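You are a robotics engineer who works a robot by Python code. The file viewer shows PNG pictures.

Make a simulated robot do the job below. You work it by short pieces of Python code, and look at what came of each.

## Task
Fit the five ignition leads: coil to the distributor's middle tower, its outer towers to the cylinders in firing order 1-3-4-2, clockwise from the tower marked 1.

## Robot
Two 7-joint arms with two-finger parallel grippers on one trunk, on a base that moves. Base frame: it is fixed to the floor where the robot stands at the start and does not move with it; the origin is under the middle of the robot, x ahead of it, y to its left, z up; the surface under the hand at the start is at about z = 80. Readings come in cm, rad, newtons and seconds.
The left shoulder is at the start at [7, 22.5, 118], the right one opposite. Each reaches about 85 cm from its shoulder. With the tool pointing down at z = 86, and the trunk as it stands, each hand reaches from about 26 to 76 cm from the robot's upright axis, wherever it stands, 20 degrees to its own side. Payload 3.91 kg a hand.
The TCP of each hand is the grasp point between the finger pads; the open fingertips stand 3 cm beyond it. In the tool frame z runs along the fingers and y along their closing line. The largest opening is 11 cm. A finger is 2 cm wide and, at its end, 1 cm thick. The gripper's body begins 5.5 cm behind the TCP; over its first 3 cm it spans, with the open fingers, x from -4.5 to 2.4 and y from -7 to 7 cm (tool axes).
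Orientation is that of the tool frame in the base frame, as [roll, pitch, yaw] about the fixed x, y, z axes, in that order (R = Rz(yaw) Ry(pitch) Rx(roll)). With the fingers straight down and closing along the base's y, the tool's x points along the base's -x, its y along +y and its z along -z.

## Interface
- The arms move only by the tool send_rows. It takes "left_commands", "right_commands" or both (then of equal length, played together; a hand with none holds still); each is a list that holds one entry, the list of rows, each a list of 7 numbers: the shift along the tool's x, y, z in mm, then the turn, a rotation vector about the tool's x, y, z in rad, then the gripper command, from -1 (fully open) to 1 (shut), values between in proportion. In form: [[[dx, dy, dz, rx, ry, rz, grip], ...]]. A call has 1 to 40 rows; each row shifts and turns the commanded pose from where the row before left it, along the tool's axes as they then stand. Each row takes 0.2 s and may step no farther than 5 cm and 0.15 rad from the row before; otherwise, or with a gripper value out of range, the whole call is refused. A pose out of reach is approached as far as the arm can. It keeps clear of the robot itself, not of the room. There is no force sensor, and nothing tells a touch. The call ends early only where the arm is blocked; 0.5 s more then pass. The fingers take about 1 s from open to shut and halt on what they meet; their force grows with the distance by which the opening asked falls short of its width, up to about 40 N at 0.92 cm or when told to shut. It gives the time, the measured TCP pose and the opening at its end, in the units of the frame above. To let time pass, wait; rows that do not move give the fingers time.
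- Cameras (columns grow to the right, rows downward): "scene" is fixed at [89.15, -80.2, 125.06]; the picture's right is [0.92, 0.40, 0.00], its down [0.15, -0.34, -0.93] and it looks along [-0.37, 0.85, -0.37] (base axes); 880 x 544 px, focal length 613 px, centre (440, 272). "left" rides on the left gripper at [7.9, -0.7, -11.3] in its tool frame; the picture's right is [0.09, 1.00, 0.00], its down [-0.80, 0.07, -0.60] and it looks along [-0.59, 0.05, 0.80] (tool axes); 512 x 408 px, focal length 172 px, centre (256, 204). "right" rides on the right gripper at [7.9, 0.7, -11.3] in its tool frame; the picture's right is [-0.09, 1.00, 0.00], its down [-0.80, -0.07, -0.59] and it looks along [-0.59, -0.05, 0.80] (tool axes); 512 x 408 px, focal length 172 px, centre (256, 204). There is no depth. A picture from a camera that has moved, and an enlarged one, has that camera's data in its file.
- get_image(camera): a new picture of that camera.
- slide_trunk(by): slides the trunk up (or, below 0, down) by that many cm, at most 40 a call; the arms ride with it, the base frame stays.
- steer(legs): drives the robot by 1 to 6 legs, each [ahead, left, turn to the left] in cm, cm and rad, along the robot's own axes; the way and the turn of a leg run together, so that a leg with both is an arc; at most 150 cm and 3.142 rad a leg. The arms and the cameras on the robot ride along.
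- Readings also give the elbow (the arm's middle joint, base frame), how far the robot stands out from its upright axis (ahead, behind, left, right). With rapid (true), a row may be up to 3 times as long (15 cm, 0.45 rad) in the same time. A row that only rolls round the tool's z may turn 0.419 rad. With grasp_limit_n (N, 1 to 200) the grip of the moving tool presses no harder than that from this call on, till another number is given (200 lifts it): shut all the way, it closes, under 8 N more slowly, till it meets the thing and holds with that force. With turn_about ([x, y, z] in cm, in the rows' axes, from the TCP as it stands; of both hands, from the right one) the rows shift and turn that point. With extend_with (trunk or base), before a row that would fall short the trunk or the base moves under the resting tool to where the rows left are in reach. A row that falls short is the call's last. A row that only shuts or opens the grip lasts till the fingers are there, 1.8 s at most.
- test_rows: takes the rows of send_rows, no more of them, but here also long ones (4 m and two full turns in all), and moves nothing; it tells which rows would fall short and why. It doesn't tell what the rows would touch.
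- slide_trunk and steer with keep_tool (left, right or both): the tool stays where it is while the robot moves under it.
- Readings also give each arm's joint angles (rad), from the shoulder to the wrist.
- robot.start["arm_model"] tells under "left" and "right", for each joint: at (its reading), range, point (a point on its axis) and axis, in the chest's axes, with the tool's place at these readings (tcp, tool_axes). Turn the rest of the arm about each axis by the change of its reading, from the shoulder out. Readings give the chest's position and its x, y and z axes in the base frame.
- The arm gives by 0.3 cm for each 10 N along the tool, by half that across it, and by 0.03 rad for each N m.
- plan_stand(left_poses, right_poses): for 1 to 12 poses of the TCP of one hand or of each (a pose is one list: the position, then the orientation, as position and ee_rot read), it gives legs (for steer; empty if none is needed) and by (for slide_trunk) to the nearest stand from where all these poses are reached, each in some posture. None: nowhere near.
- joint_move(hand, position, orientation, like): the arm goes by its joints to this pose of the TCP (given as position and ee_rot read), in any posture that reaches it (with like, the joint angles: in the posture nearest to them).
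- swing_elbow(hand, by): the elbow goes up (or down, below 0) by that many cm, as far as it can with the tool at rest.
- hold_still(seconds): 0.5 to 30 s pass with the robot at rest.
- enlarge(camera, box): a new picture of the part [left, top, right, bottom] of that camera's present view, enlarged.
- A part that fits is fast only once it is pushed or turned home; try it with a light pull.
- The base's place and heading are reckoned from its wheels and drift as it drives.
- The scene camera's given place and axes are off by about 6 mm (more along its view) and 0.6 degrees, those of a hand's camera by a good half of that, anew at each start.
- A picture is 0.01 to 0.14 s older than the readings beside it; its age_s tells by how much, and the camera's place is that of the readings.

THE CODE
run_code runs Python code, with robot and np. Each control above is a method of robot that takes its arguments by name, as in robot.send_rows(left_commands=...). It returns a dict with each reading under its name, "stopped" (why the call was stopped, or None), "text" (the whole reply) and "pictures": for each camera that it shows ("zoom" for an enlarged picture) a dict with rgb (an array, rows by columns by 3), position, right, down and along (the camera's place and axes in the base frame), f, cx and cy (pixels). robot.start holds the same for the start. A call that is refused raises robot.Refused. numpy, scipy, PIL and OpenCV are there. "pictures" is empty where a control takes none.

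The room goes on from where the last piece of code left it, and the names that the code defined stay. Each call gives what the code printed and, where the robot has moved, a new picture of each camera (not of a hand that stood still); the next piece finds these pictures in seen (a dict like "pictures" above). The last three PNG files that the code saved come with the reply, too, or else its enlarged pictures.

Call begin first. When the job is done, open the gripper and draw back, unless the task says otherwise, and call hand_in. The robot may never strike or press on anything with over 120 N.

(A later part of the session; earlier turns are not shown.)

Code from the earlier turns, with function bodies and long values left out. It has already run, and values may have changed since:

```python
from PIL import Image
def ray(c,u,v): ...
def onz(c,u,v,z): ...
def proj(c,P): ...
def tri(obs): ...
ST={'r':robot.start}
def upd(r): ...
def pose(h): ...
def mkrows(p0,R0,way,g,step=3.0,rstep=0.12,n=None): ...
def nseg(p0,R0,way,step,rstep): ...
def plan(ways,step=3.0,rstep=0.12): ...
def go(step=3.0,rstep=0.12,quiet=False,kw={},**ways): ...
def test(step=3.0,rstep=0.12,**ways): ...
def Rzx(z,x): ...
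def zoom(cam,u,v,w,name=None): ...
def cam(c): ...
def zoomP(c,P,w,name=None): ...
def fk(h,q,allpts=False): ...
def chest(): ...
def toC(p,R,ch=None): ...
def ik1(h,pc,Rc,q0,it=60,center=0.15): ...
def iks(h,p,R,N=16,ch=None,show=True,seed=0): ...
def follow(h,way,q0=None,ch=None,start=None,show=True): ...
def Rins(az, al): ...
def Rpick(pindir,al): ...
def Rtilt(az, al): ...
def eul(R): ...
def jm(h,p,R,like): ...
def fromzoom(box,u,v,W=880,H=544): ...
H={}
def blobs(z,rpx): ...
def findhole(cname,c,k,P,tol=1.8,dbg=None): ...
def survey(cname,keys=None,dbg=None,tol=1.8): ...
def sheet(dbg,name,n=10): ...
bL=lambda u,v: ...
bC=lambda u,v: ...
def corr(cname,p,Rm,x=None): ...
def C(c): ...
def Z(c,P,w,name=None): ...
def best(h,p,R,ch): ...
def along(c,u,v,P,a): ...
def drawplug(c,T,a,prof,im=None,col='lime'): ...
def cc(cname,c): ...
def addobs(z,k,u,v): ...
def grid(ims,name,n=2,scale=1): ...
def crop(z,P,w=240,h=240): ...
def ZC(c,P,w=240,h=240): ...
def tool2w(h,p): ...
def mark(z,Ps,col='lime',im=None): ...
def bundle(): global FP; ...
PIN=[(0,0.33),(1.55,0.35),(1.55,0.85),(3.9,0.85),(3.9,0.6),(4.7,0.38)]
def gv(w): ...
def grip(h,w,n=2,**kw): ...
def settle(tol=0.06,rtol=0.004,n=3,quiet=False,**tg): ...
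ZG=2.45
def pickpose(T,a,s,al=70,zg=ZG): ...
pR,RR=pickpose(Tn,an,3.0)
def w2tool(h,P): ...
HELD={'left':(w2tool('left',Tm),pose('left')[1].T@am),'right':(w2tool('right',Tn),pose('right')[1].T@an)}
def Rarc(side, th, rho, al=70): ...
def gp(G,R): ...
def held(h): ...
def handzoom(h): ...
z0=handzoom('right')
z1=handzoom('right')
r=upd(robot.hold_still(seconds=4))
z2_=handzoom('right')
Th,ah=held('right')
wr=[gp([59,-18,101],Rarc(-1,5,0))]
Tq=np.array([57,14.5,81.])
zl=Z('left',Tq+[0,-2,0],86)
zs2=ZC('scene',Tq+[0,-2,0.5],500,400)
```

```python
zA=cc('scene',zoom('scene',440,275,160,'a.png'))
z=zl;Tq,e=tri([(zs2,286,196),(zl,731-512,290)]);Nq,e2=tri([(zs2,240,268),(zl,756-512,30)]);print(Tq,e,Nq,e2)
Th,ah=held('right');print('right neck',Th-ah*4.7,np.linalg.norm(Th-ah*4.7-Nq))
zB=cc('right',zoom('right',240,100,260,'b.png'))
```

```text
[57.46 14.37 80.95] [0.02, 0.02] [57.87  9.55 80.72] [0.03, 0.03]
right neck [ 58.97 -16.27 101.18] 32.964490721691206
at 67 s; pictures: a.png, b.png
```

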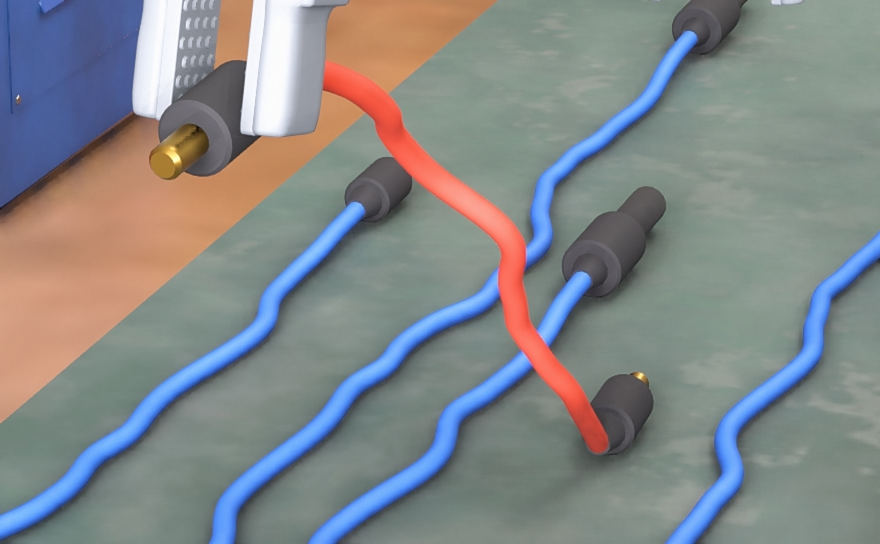

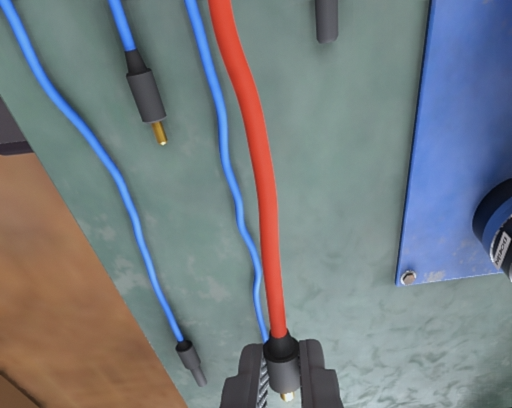

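```python
from scipy.spatial import cKDTree
from scipy import ndimage as ndi
def cmask(z,col):
    g=z['rgb'].astype(float);R_,G_,B_=g[...,0],g[...,1],g[...,2]
    if col=='red': return (R_>150)&(R_>1.65*G_)&(B_>0.62*G_)&(B_<1.05*G_)
    return (B_>150)&(B_>2.0*R_)&(G_>R_*1.3)
def ridge(z,col,seed=None):
    m=cmask(z,col);m=ndi.binary_closing(m,iterations=2)
    if seed is not None:
        lab,n=ndi.label(m);idx=np.argwhere(m);i=idx[np.argmin(((idx[:,::-1]-seed)**2).sum(1))];m=lab==lab[i[0],i[1]]
    d=ndi.gaussian_filter(ndi.distance_transform_edt(m),1.0)
    rd=m&(((d>=np.roll(d,1,0))&(d>=np.roll(d,-1,0))&(ndi.laplace(d)<-0.25))|((d>=np.roll(d,1,1))&(d>=np.roll(d,-1,1))&(ndi.laplace(d)<-0.25)))
    return np.argwhere(rd)[:,::-1]+0.5
rs=ridge(zA,'red',(480,210));cr=C('right');cl=C('left')
rr=ridge(cr,'red',(245,100));rl=ridge(cl,'red',(285,40))
tr=cKDTree(rr);tl=cKDTree(rl)
rs=rs[np.argsort(rs[:,0]+rs[:,1])];out=[]
for u,v in rs[::14]:
    p,d=ray(zA,u,v);ts=np.arange(60,110,0.05);P=p+ts[:,None]*d;P=P[(P[:,0]>55)&(P[:,0]<62)]
    b=[]
    for c_,t_ in ((cr,tr),(cl,tl)):
        dd=t_.query(np.array([proj(c_,x) for x in P]))[0];b.append((dd.min(),P[dd.argmin()]))
    e,X=min(b,key=lambda o:o[0]);out.append(X);print((u,v),X,'%.1f'%e)
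```

```text
(np.float64(328.5), np.float64(62.5)) [ 59.04 -12.91 100.42] 0.3
(np.float64(337.5), np.float64(76.5)) [ 59.07 -12.48  99.94] 0.3
(np.float64(342.5), np.float64(81.5)) [ 59.06 -12.17  99.72] 0.1
(np.float64(356.5), np.float64(88.5)) [ 59.08 -11.44  99.32] 0.2
(np.float64(369.5), np.float64(97.5)) [ 59.05 -10.6   98.82] 0.1
(np.float64(379.5), np.float64(105.5)) [59.   -9.91 98.39] 0.1
(np.float64(387.5), np.float64(117.5)) [58.8  -8.98 97.74] 0.1
(np.float64(391.5), np.float64(131.5)) [58.52 -8.1  97.04] 0.1
(np.float64(401.5), np.float64(145.5)) [58.28 -6.9  96.24] 1.1
(np.float64(409.5), np.float64(155.5)) [58.5 -6.9 96. ] 4.9
(np.float64(416.5), np.float64(162.5)) [58.67 -6.84 95.82] 8.1
(np.float64(424.5), np.float64(170.5)) [58.88 -6.82 95.63] 11.7
(np.float64(436.5), np.float64(179.5)) [59.2  -6.78 95.42] 17.0
(np.float64(447.5), np.float64(185.5)) [59.49 -6.76 95.3 ] 21.7
(np.float64(446.5), np.float64(195.5)) [59.47 -6.77 95.02] 21.5
(np.float64(450.5), np.float64(199.5)) [59.58 -6.76 94.93] 23.2
(np.float64(454.5), np.float64(203.5)) [59.69 -6.75 94.84] 24.9
(np.float64(460.5), np.float64(208.5)) [59.85 -6.73 94.72] 27.4
(np.float64(466.5), np.float64(212.5)) [60.01 -6.71 94.63] 29.9
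(np.float64(485.5), np.float64(202.5)) [55.64  5.31 89.97] 37.3
(np.float64(490.5), np.float64(207.5)) [55.81  5.28 89.85] 34.4
(np.float64(497.5), np.float64(212.5)) [56.04  5.26 89.74] 30.7
(np.float64(499.5), np.float64(217.5)) [56.12  5.24 89.6 ] 29.3
(np.float64(503.5), np.float64(222.5)) [56.25  5.23 89.46] 27.0
(np.float64(501.5), np.float64(233.5)) [56.21  5.19 89.13] 26.9
(np.float64(509.5), np.float64(239.5)) [56.48  5.18 88.98] 22.9
(np.float64(512.5), np.float64(252.5)) [56.6   5.12 88.61] 20.5
(np.float64(511.5), np.float64(265.5)) [56.6   5.07 88.22] 19.9
(np.float64(509.5), np.float64(279.5)) [56.58  4.99 87.8 ] 19.7
(np.float64(512.5), np.float64(289.5)) [56.69  4.96 87.51] 17.8
(np.float64(514.5), np.float64(300.5)) [56.78  4.91 87.19] 16.2
(np.float64(516.5), np.float64(313.5)) [56.86  4.88 86.8 ] 14.6
(np.float64(520.5), np.float64(327.5)) [57.02  4.82 86.4 ] 12.2
(np.float64(527.5), np.float64(339.5)) [57.25  4.81 86.06] 8.8
(np.float64(536.5), np.float64(350.5)) [57.55  4.79 85.77] 4.9
(np.float64(544.5), np.float64(361.5)) [57.81  4.8  85.46] 1.5
(np.float64(554.5), np.float64(374.5)) [58.17  4.73 85.13] 0.3
(np.float64(566.5), np.float64(386.5)) [58.25  5.54 84.43] 0.4
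(np.float64(574.5), np.float64(398.5)) [58.11  6.64 83.55] 0.1
(np.float64(580.5), np.float64(410.5)) [58.29  6.7  83.17] 0.2
(np.float64(589.5), np.float64(424.5)) [58.06  8.16 82.03] 0.2
(np.float64(596.5), np.float64(438.5)) [57.91  9.22 81.08] 0.1
at 67 s; pictures: none, as the robot has not moved
```

```python
wr=[gp([59,-14,96],Rarc(-1,5,0))]
go(right=wr,step=1.0,rstep=0.05)
robot.hold_still(seconds=1)
zA=cc('scene',zoom('scene',440,285,160,'a.png'))
zl=Z('left',Tq+[0,-2,0],86);zs2=ZC('scene',Tq+[0,-2,0.5],500,400)
grid([mark(zs2,[Tq,Nq]),mark(zl,[Tq,Nq])],'b.png')
```

```text
right at [ 59.06 -13.22  98.39] err [0.06 0.15 0.02] rot err 0.007 open 1.53 q [2.182, 0.154, -2.304, 1.522, -1.267, 0.55, -1.97] elb [38.69, -25.7, 134.46]
at 69 s; pictures: scene, right, a.png, b.png
```

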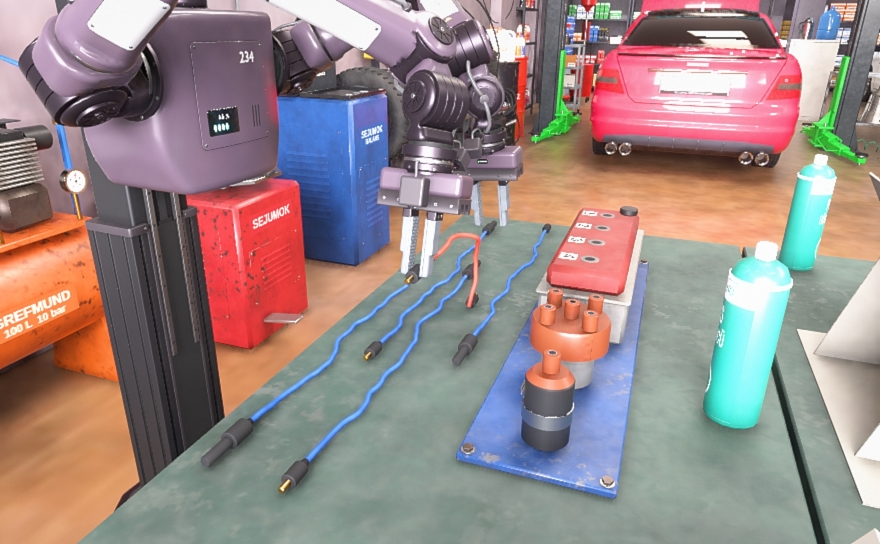

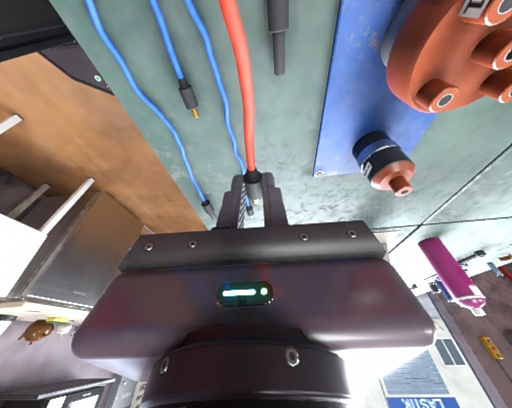

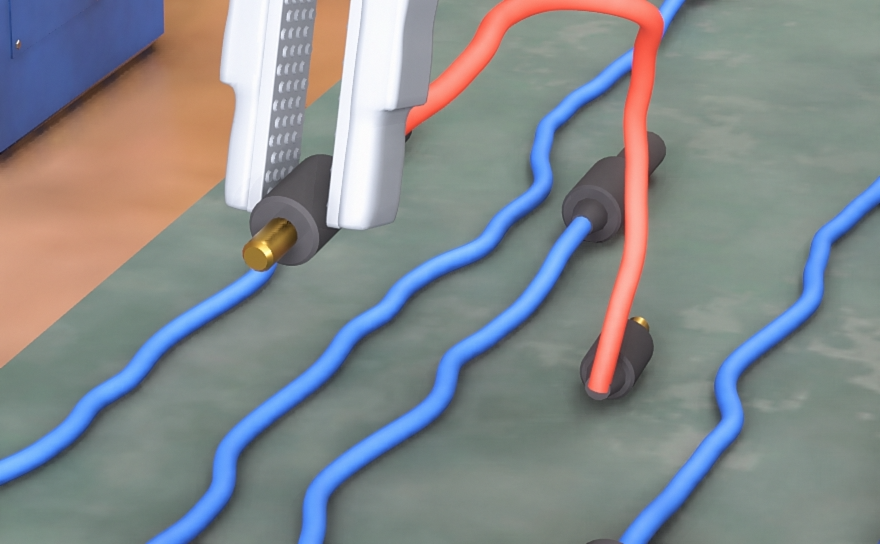

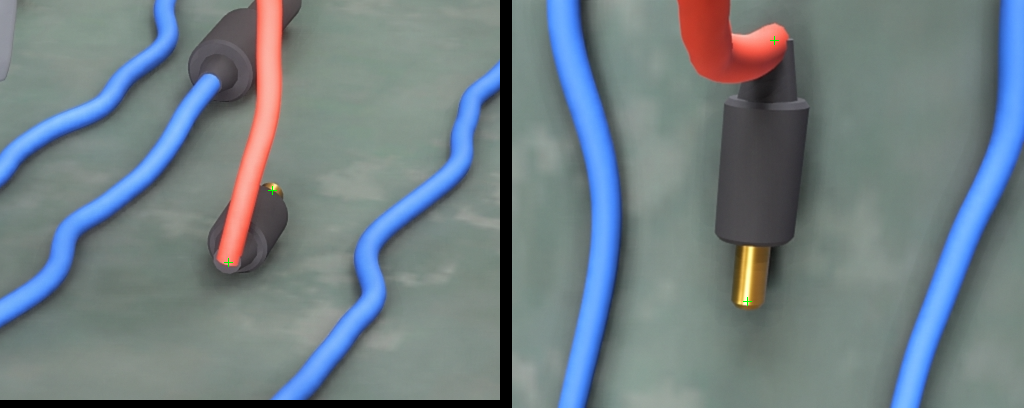

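```python
wr=[gp([60,-19,92],Rarc(-1,15,0))]
go(right=wr,step=1.5,rstep=0.05)
zl=Z('left',Tq+[0,-2,0],86);zs2=ZC('scene',Tq+[0,-2,0.5],500,400)
grid([mark(zs2,[Tq,Nq]),mark(zl,[Tq,Nq]),cc('scene',zoom('scene',440,295,160))],'b.png')
```

```text
right at [ 60.05 -18.87  94.37] err [ 0.05 -0.08 -0.07] rot err 0.010 open 1.53 q [2.084, 0.442, -2.278, 1.585, -1.173, 0.4, -2.087] elb [38.23, -34.17, 131.38]
at 71 s; pictures: scene, right, b.png
```

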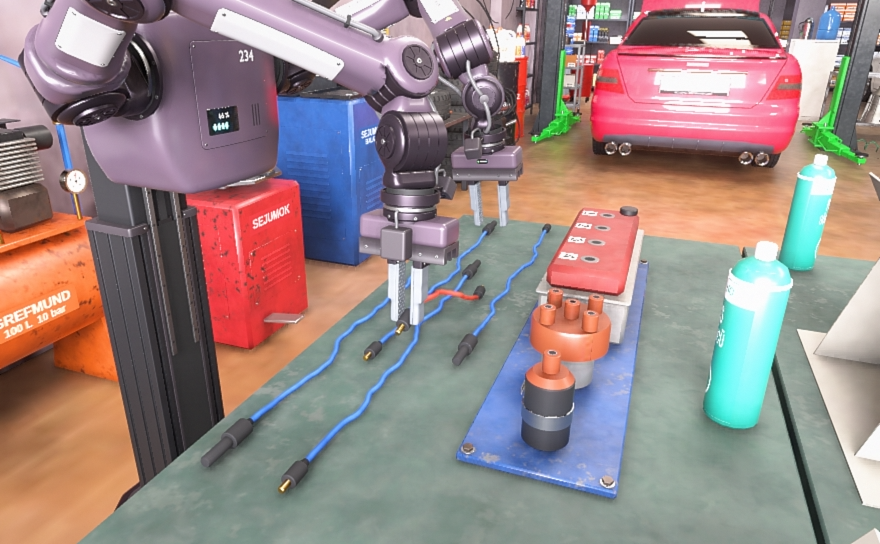

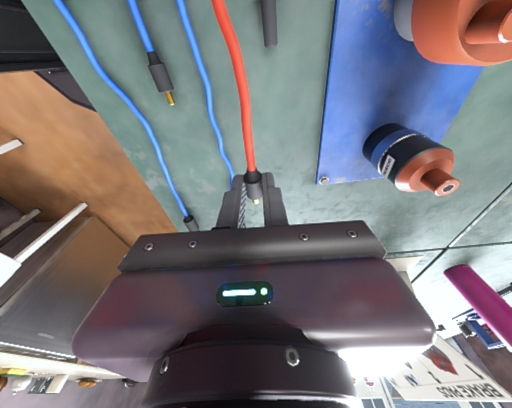

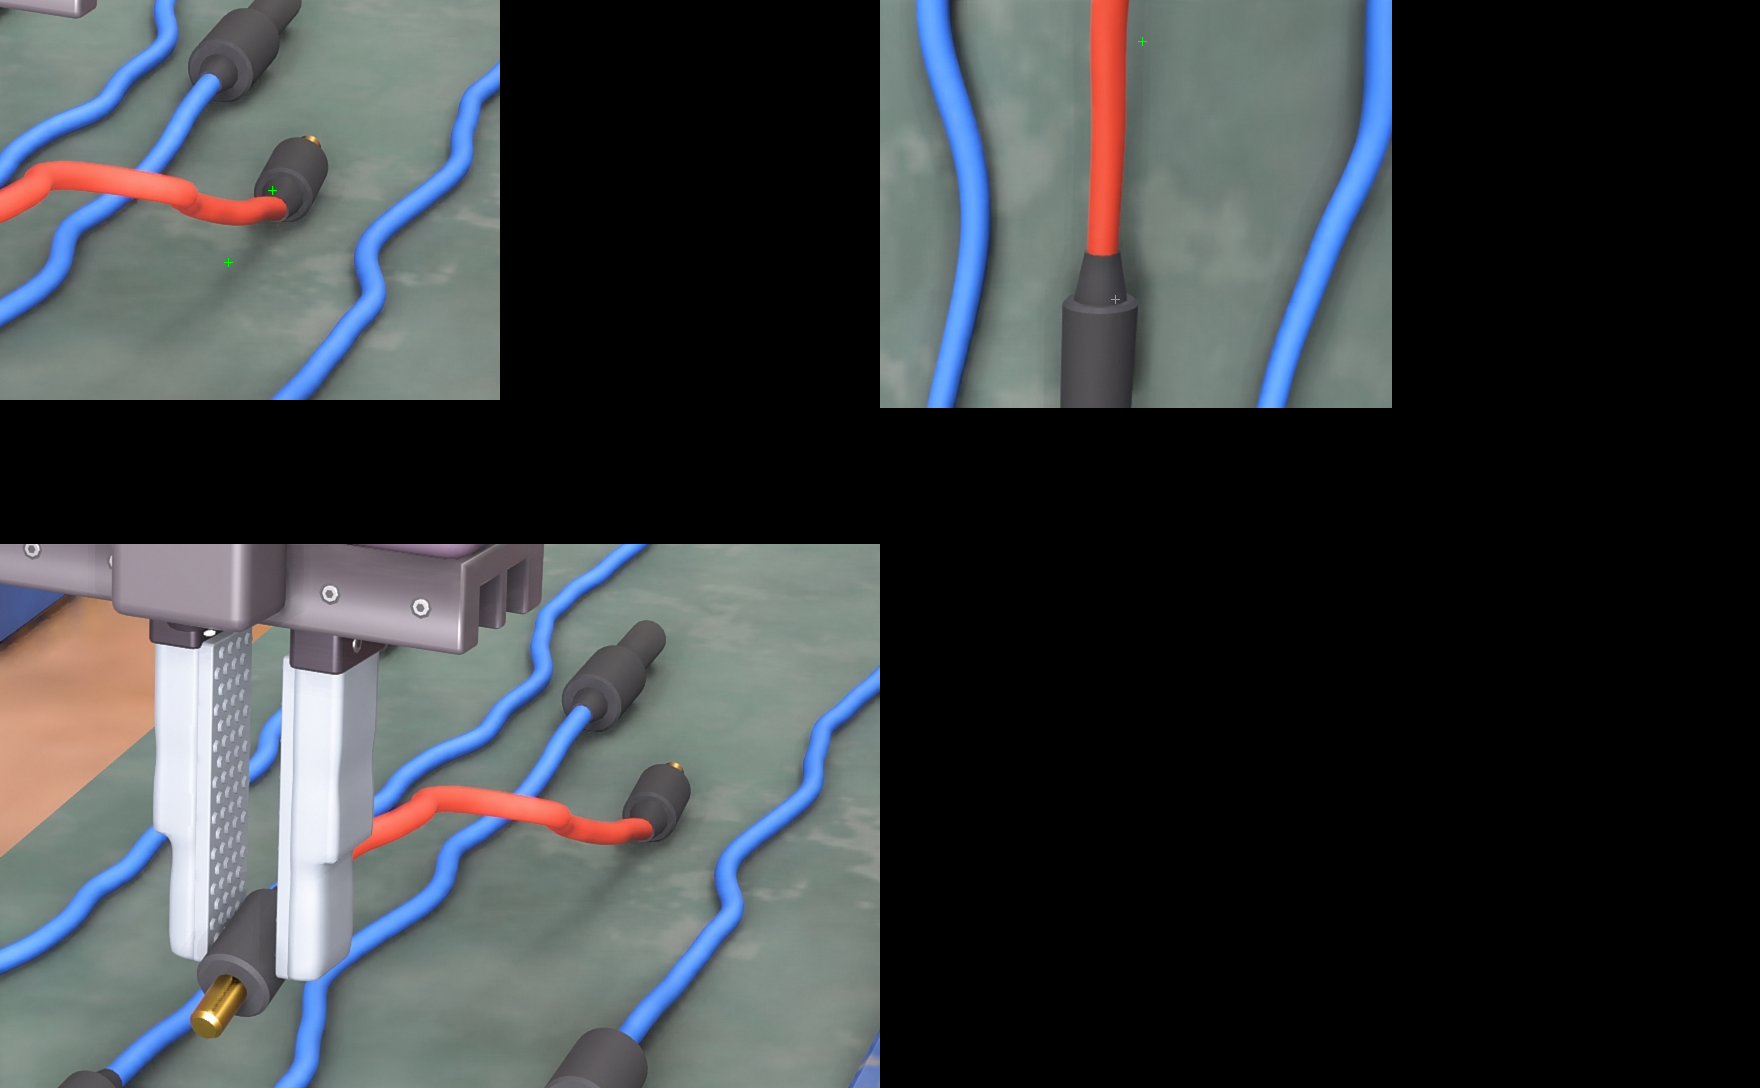

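```python
Nq,e=tri([(zs2,278,209),(zl,1103-880,256)]);Tq2=onz(zs2,310,142,80.95);aq=Tq2-Nq;aq[2]=0;aq/=np.linalg.norm(aq);Tq=Nq+aq*4.75;Tq[2]=80.97;print(Nq,e,Tq2,Tq,aq)
pL,RL=pickpose(Tq,aq,2.9,al=85,zg=2.1)
grip('left',3.0)
wl=[(pL+[0,1,6],RL),(pL+[0,0,2],RL)]
follow('left',wl);go(left=wl,step=2)
zr=Z('left',Tq-aq*2.5,100);zs=ZC('scene',Tq-aq*2+[0,0,0.5],500,400)
grid([drawplug(z,Tq,aq,PIN) for z in (zs,zr)],'a.png')
```

```text
[57.94 13.55 80.75] [0.01, 0.01] [57.28 18.25 80.95] [57.28 18.26 80.97] [-0.14  0.99  0.  ]
left opening 3.02 None
   left [57.71 16.21 89.06] worst err 0.00 minmargin 0.27 [ 1.9   0.44 -2.17  1.59 -1.2   0.26 -1.9 ] elbow [ 40.4   33.83 126.66]
   left [57.71 15.21 85.06] worst err 0.00 minmargin 0.27 [ 1.78  0.41 -2.14  1.53 -1.18  0.18 -1.9 ] elbow [ 41.44  33.02 123.57]
left at [57.69 15.32 84.99] err [-0.02  0.11 -0.07] rot err 0.002 open 3.02 q [1.869, 0.4, -2.222, 1.583, -1.119, 0.237, -1.857] elb [40.93, 32.96, 125.15]
at 75 s; pictures: scene, left, a.png
```

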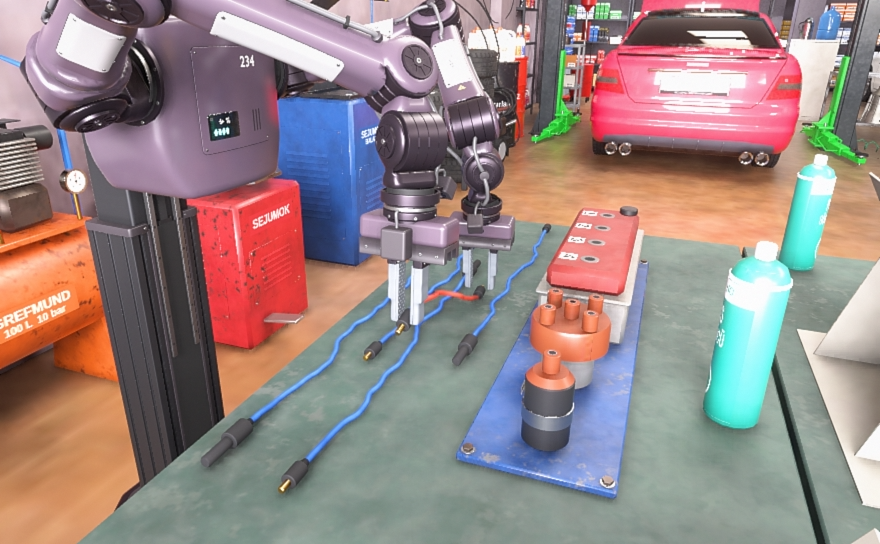

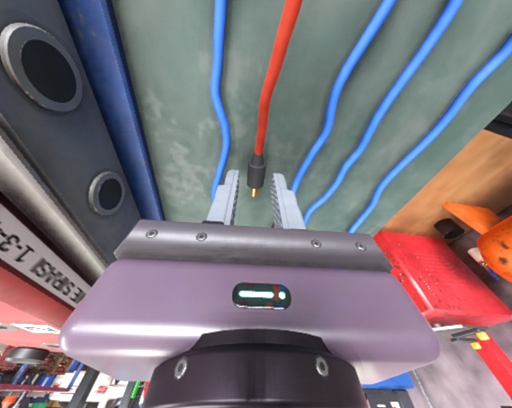

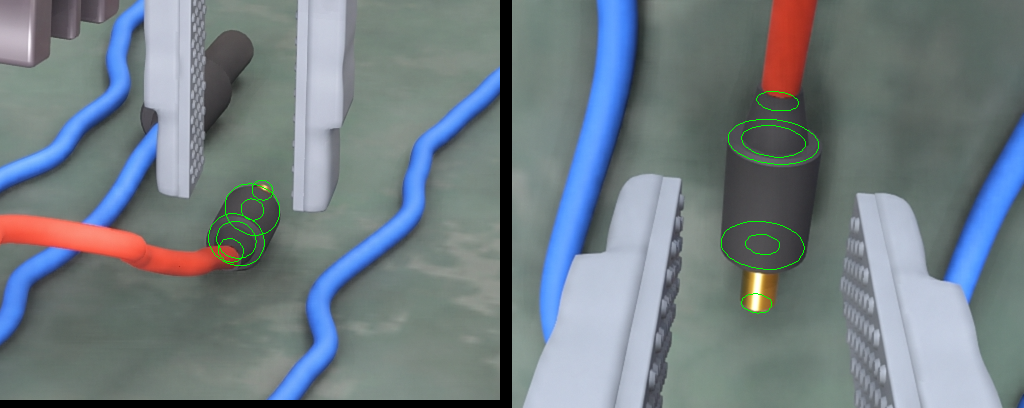

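```python
go(left=[(pL+[0,0,-0.08],RL)],step=0.5)
grip('left',None,n=3)
h0=handzoom('left');s0=ZC('scene',Tq-aq*2+[0,0,0.5],500,400)
HELD['left']=(w2tool('left',Tq),pose('left')[1].T@aq);print(HELD)
go(left=[(pose('left')[0]+[0,-0.2,1.5],RL)],step=0.3)
h1=handzoom('left');s1=ZC('scene',Tq-aq*2+[0,0,0.5],500,400)
grid([s0,h0,s1,h1],'a.png')
```

```text
left at [57.84 15.2  83.07] err [ 0.13 -0.01  0.09] rot err 0.004 open 3.02 q [1.826, 0.384, -2.234, 1.557, -1.091, 0.213, -1.859] elb [41.16, 32.18, 123.59]
left opening 1.51 None
{'left': (array([-2.85,  0.09,  2.35]), array([-1.  ,  0.  ,  0.09])), 'right': (array([-2.73,  0.11,  3.41]), array([-0.94,  0.  ,  0.34]))}
left at [57.67 14.94 84.55] err [-0.12 -0.11 -0.01] rot err 0.003 open 1.51 q [1.854, 0.387, -2.22, 1.569, -1.115, 0.236, -1.857] elb [41.34, 32.36, 124.66]
at 79 s; pictures: scene, left, a.png
```

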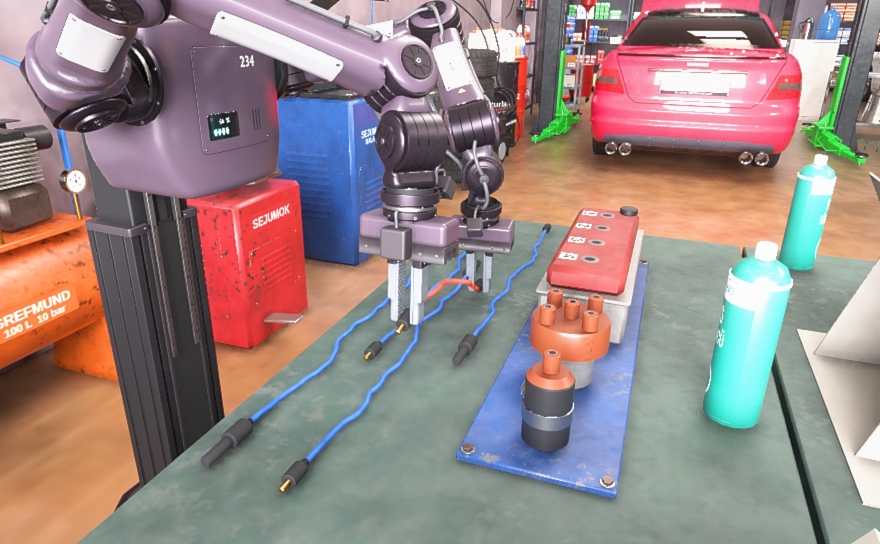

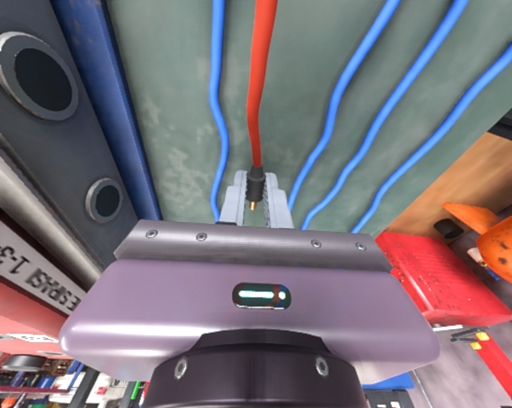

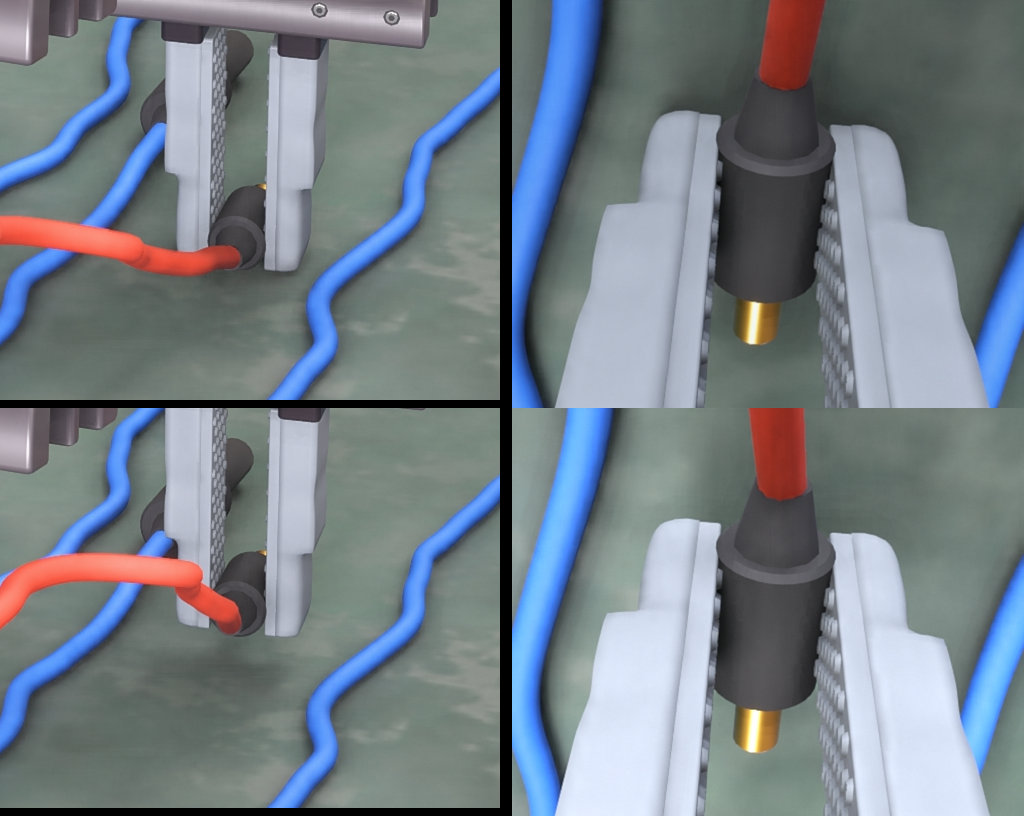

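```python
def gp(G,R,zg=ZG): return (np.array(G,float)-R[:,2]*zg,R)
WR=[gp([60,-19,93],Rarc(-1,25,0)),gp([60,-20,97],Rarc(-1,45,20)),gp([63,-21,100],Rarc(-1,70,45)),gp([67,-22,101],Rarc(-1,90,65))]
WL=[gp([58.5,12.5,88],Rarc(1,15,0,85),2.1),gp([60,8,96],Rarc(1,45,25,85),2.1),gp([63,1.5,100],Rarc(1,70,55,85),2.1),gp([67,-4,101],Rarc(1,90,75,85),2.1)]
follow('right',WR);follow('left',WL);test(right=WR,left=WL)
ims=[]
for i in range(2):
    go(right=[WR[i]],left=[WL[i]],step=0.8,rstep=0.05)
    ims+=[handzoom('right'),handzoom('left')]
    if min(ST['r']['left_opening'],ST['r']['right_opening'])<1.3: break
grid(ims,'a.png')
```

```text
right [ 60.   -19.21  95.44] worst err 0.00 minmargin 0.28 [ 2.06  0.6  -2.17  1.58 -1.18  0.44 -2.18] elbow [ 36.95 -38.16 128.73]
   right [ 59.21 -20.94  99.12] worst err 0.00 minmargin 0.31 [ 1.92  1.11 -1.86  1.91 -1.02  0.18 -2.08] elbow [ 27.94 -48.66 122.39]
   right [ 61.37 -22.24 101.34] worst err 0.00 minmargin 0.43 [ 1.55  1.41 -1.62  2.08 -0.52 -0.03 -1.89] elbow [ 20.33 -51.92 117.56]
   right [ 64.91 -22.97 101.84] worst err 0.00 minmargin 0.43 [ 1.3   1.39 -1.53  2.08 -0.15 -0.27 -1.64] elbow [ 20.69 -51.78 115.9 ]
   left [58.5  12.86 90.07] worst err 0.00 minmargin 0.35 [ 1.86  0.58 -2.04  1.62 -1.1   0.31 -2.08] elbow [ 39.    37.32 124.27]
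   left [59.12  9.21 97.47] worst err 0.00 minmargin 0.42 [ 1.62  1.03 -1.69  2.02 -0.69 -0.04 -1.98] elbow [ 30.75  47.16 118.4 ]
   left [ 61.29   2.56 100.58] worst err 0.00 minmargin 0.37 [ 1.23  0.93 -1.6   2.14  0.05 -0.68 -2.07] elbow [ 32.22  45.16 111.26]
   left [ 64.98  -3.46 101.18] worst err 0.00 minmargin 0.41 [ 1.18  0.47 -1.76  1.85  0.84 -0.99 -2.27] elbow [ 39.03  34.35 106.89]
20 every row is in reach
right at [ 60.08 -19.14  95.49] err [0.08 0.07 0.05] rot err 0.009 open 1.53 q [2.075, 0.59, -2.199, 1.595, -1.155, 0.459, -2.169] elb [36.54, -37.74, 129.68]
left at [58.64 13.08 90.13] err [0.14 0.22 0.06] rot err 0.005 open 1.51 q [1.927, 0.565, -2.138, 1.653, -1.009, 0.344, -2.03] elb [38.75, 37.04, 125.81]
right at [ 59.15 -20.99  99.13] err [-0.06 -0.05  0.01] rot err 0.005 open 1.53 q [2.117, 1.087, -2.105, 1.941, -0.904, 0.213, -2.037] elb [27.05, -48.31, 125.23]
left at [58.98  9.11 97.46] err [-0.14 -0.1  -0.01] rot err 0.002 open 1.51 q [1.855, 1.007, -1.981, 2.042, -0.555, -0.014, -1.913] elb [30.81, 46.77, 122.27]
at 84 s; pictures: scene, right, left, a.png
```

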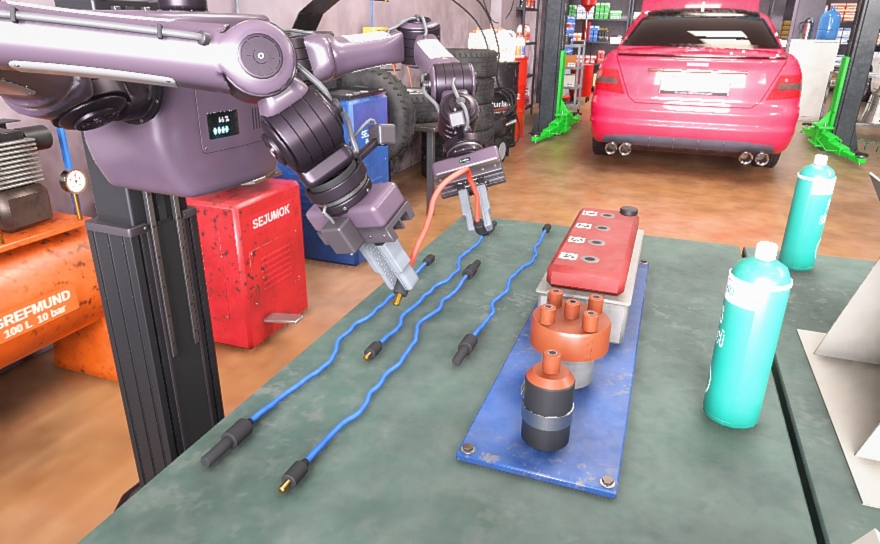

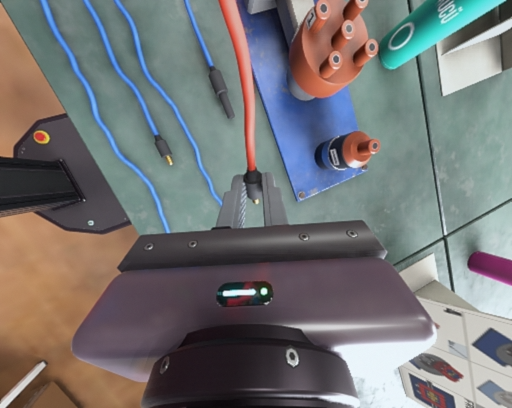

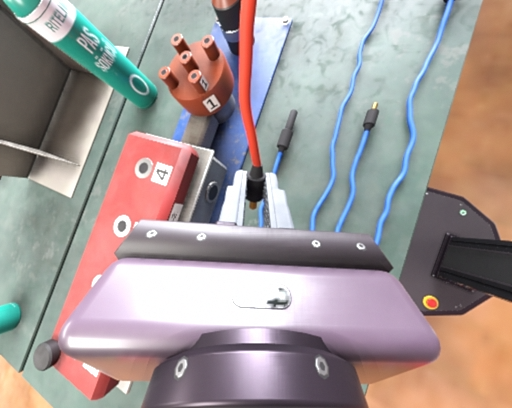

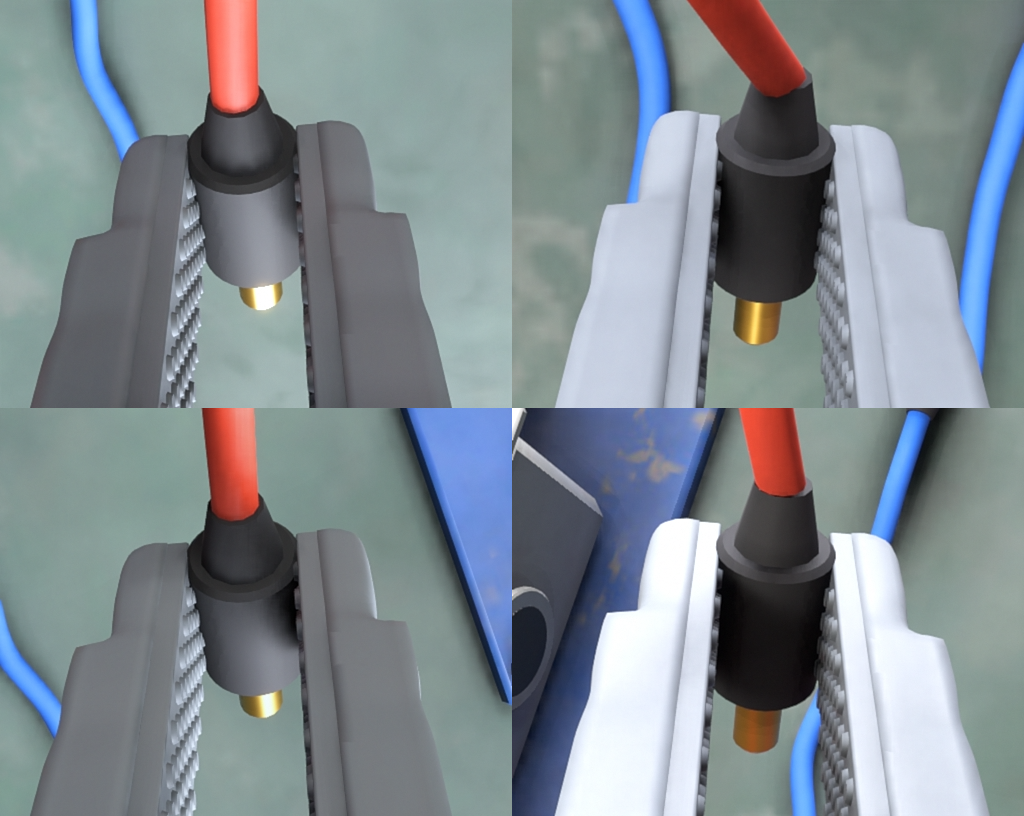

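```python
ims=[]
for i in range(2,4):
    go(right=[WR[i]],left=[WL[i]],step=0.8,rstep=0.05)
    if min(ST['r']['left_opening'],ST['r']['right_opening'])<1.3: break
ims=[]
for h in ('right','left'):
    Th,ah=held(h);print(h,Th,ah)
    ims+=[drawplug(ZC(c,Th-ah*2,400,400),Th,ah,PIN) for c in ('scene','right','left')]
grid(ims,'a.png',n=3)
```

```text
right at [ 61.32 -22.27 101.2 ] err [-0.05 -0.03 -0.14] rot err 0.005 open 1.53 q [1.941, 1.403, -2.066, 2.091, -0.433, -0.03, -1.864] elb [20.06, -51.97, 120.02]
left at [ 61.23   2.61 100.66] err [-0.06  0.05  0.08] rot err 0.004 open 1.51 q [1.559, 0.881, -1.977, 2.135, 0.175, -0.684, -1.934] elb [33.94, 44.11, 117.45]
right at [ 65.15 -22.96 101.92] err [0.24 0.01 0.08] rot err 0.003 open 1.53 q [1.777, 1.37, -2.068, 2.084, -0.054, -0.272, -1.588] elb [21.29, -51.45, 119.1]
left at [ 65.02  -3.45 101.07] err [ 0.04  0.01 -0.11] rot err 0.003 open 1.51 q [1.396, 0.438, -2.012, 1.847, 0.848, -1.079, -2.046] elb [41.01, 33.64, 112.59]
right [ 67.25 -22.1   98.18] [-0.01 -0.   -1.  ]
left [67.03 -4.07 98.03] [ 0. -0. -1.]
at 90 s; pictures: scene, right, left, a.png
```

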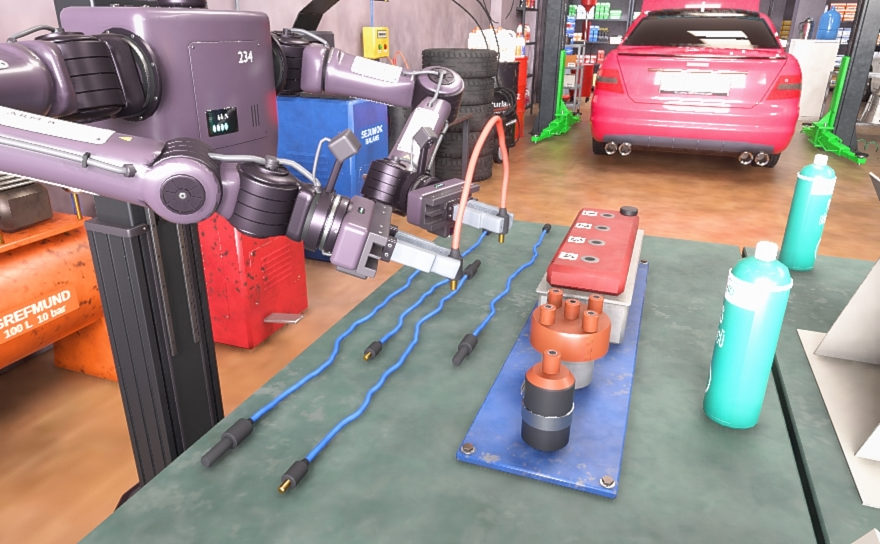

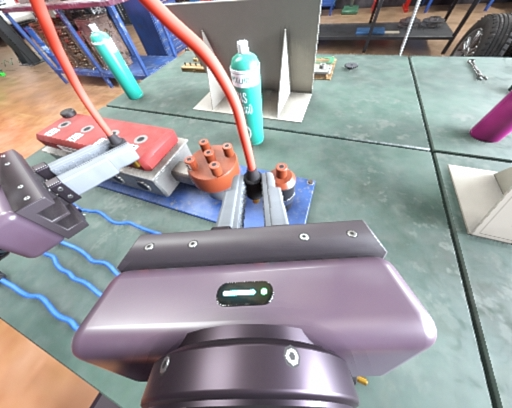

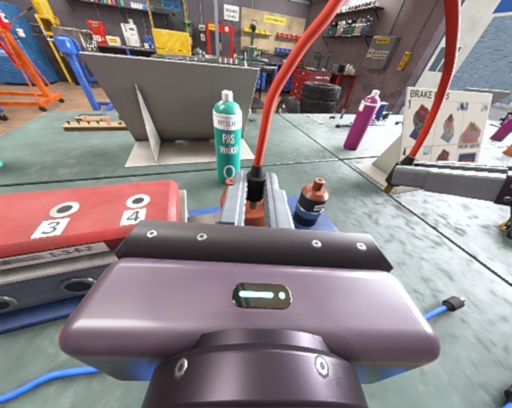

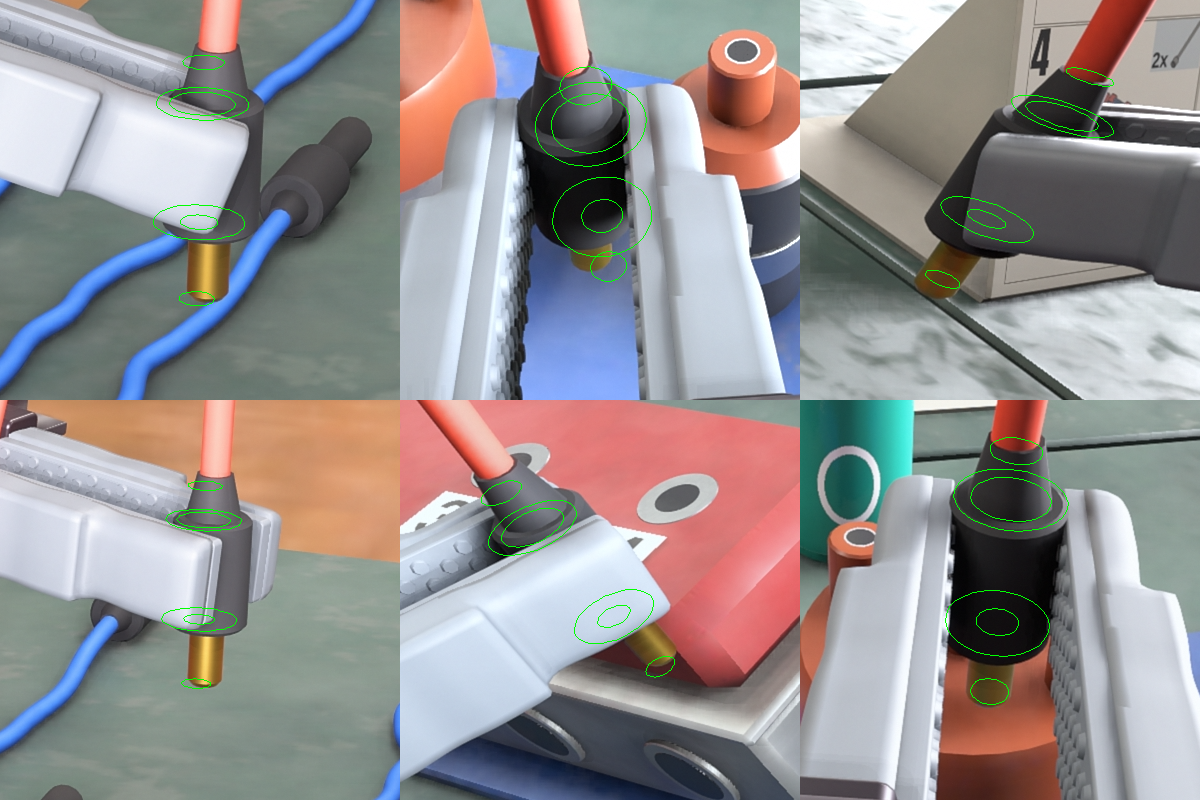

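```python
PIN=[(0,0.3),(0.1,0.35),(1.35,0.35),(1.35,0.85),(3.9,0.85),(3.9,0.6),(4.85,0.4)]
cl_={'right':[(208,292),(190,258),(136,285)],'left':[(205,280),(260,260),(190,292)]}
for h in ('right','left'):
    Th,ah=held(h);zs_=[ZC(c,Th-ah*2,400,400) for c in ('scene','right','left')]
    X,e=tri([(z,*uv) for z,uv in zip(zs_,cl_[h])]);print(h,X,e,w2tool(h,X),HELD[h][0])
    t=w2tool(h,X);t[1]=0;HELD[h]=(t,HELD[h][1])
def above(h,k,dz,R=None):
    R=pose(h)[1] if R is None else R
    return (H[k]+[0,0,dz]-R@HELD[h][0],R)
wr=[above('right','coil',4,Rins(25,70)),above('right','coil',1.5,Rins(25,70))];wl=[above('left','M',4,Rins(-15,85)),above('left','M',1.5,Rins(-15,85))]
follow('right',wr);follow('left',wl)
go(right=wr,left=wl,step=1.0,rstep=0.05)
```

```text
right [ 67.24 -21.74  98.18] [0.09, 0.06, 0.14] [-2.68 -0.21  3.55] [-2.73  0.11  3.41]
left [67.14 -4.03 98.07] [0.1, 0.04, 0.13] [-2.8   0.02  2.45] [-2.85  0.09  2.35]
   right [ 76.69 -22.05 100.05] worst err 0.00 minmargin 0.55 [ 1.48  1.02 -1.76  1.6  -0.09 -0.16 -1.57] elbow [ 30.8  -47.4  116.49]
   right [ 76.69 -22.05  97.55] worst err 0.00 minmargin 0.83 [ 1.41  1.   -1.73  1.58 -0.04 -0.15 -1.61] elbow [ 31.01 -47.11 115.13]
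   left [76.   -6.   99.28] worst err 0.00 minmargin 0.66 [ 1.25  0.3  -1.73  1.39  0.45 -0.8  -1.85] elbow [ 41.21  29.23 108.96]
   left [76.   -6.   96.78] worst err 0.00 minmargin 0.68 [ 1.21  0.28 -1.77  1.34  0.51 -0.77 -1.86] elbow [ 40.98  28.52 107.87]
right at [ 76.48 -22.13  97.58] err [-0.21 -0.08  0.03] rot err 0.005 open 1.53 q [1.642, 0.983, -2.061, 1.602, 0.075, -0.159, -1.485] elb [31.67, -46.55, 118.98]
left at [76.09 -6.06 96.76] err [ 0.09 -0.06 -0.02] rot err 0.006 open 1.51 q [1.255, 0.271, -1.824, 1.344, 0.52, -0.805, -1.813] elb [41.31, 28.7, 108.9]
at 94 s; pictures: scene, right, left, 401_zoom.png, 403_zoom.png, 405_zoom.png
```

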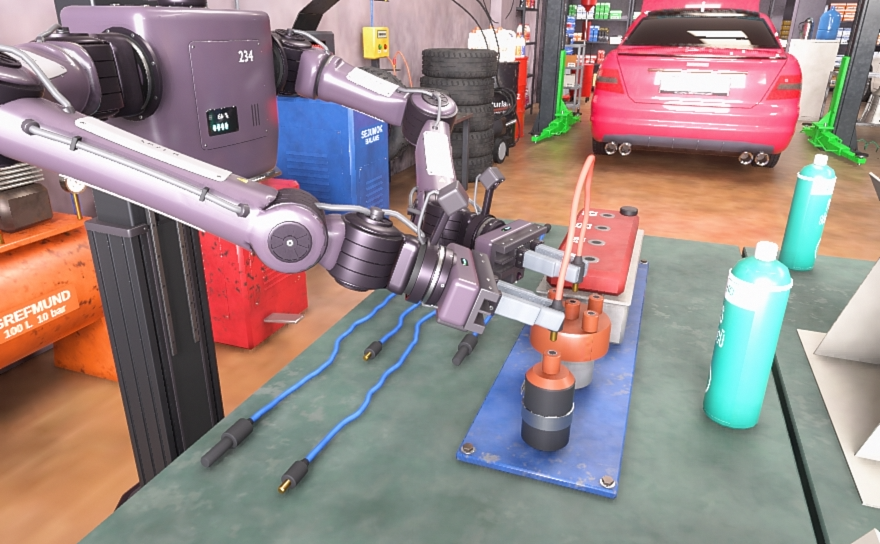

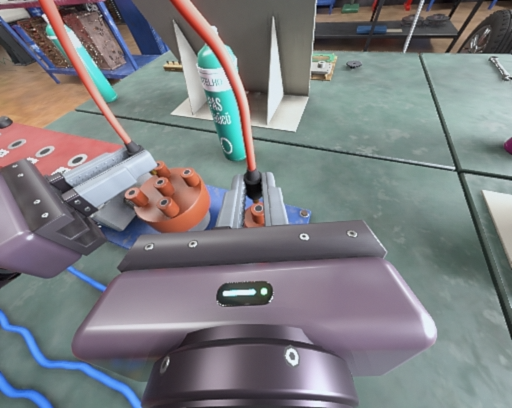

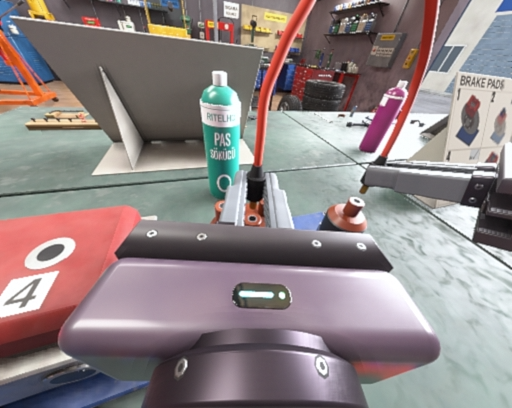

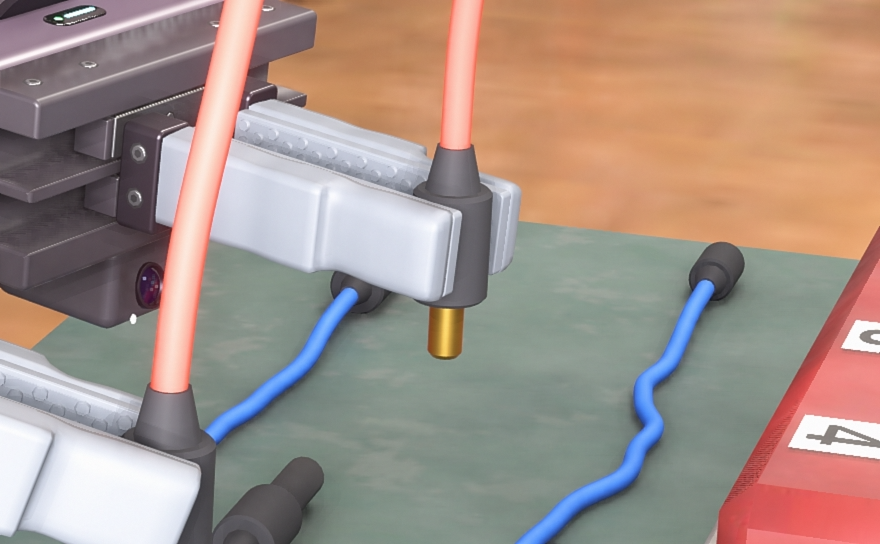

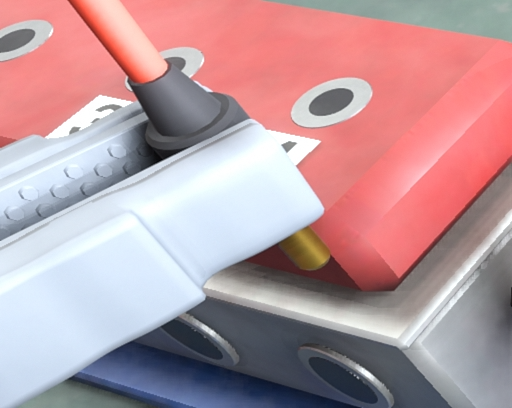

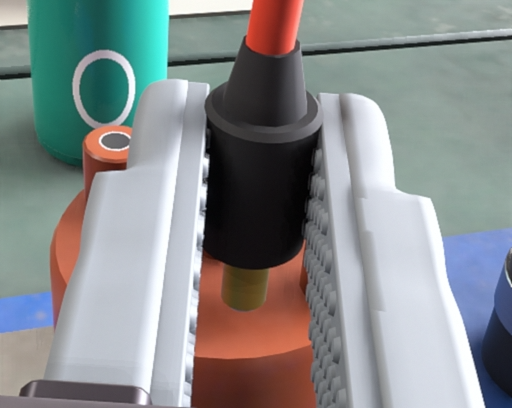

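```python
def holecrop(cn,k,dz=1.0,w=300,h=300,tol=0.5):
    P=H[k];z=Z(cn,P+[0,0,dz],147 if cn=='scene' else 86);dist=(P-z['position'])@z['along'];rad=0.72 if k in('c1','c2','c3','c4') else 0.38
    pp=proj(z,P);B=[b for b in blobs(z,rad*z['f']/dist*0.9) if np.linalg.norm(b[0]-pp)<tol*z['f']/dist]
    z['fixed']=bool(B)
    if B:
        d=np.mean([b[0] for b in B],0)-pp;z['cx']+=d[0];z['cy']+=d[1]
    z=crop(z,P+[0,0,dz],w,h);return z
def up(im,s=2): return im.resize((im.size[0]*s,im.size[1]*s),Image.BICUBIC)
def scaled(z,s):
    z=dict(z);z.update(rgb=np.array(up(Image.fromarray(z['rgb']),s)),f=z['f']*s,cx=z['cx']*s,cy=z['cy']*s);return z
def look(k,dz,prof,cams=('scene','right','left'),name='a.png',w=220,s=2):
    zs=[scaled(holecrop(c,k,dz/2+0.4,w,w),s) for c in cams]
    ims=[mark(z,[H[k]],'cyan',drawplug(z,H[k]+[0,0,dz],[0,0,-1],prof)) for z in zs]
    print(k,[(c,z['fixed']) for c,z in zip(cams,zs)])
    if name: grid(ims,name,n=len(ims))
    return zs,ims
PT=[(0,0.27),(0.1,0.35),(1.35,0.85)]
zc,i1=look('coil',1.5,PT,name=None);zm,i2=look('M',1.5,PT,name=None);grid(i1+i2,'a.png',n=3)
```

```text
coil [('scene', True), ('right', True), ('left', True)]
M [('scene', True), ('right', True), ('left', True)]
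at 94 s; pictures: a.png
```

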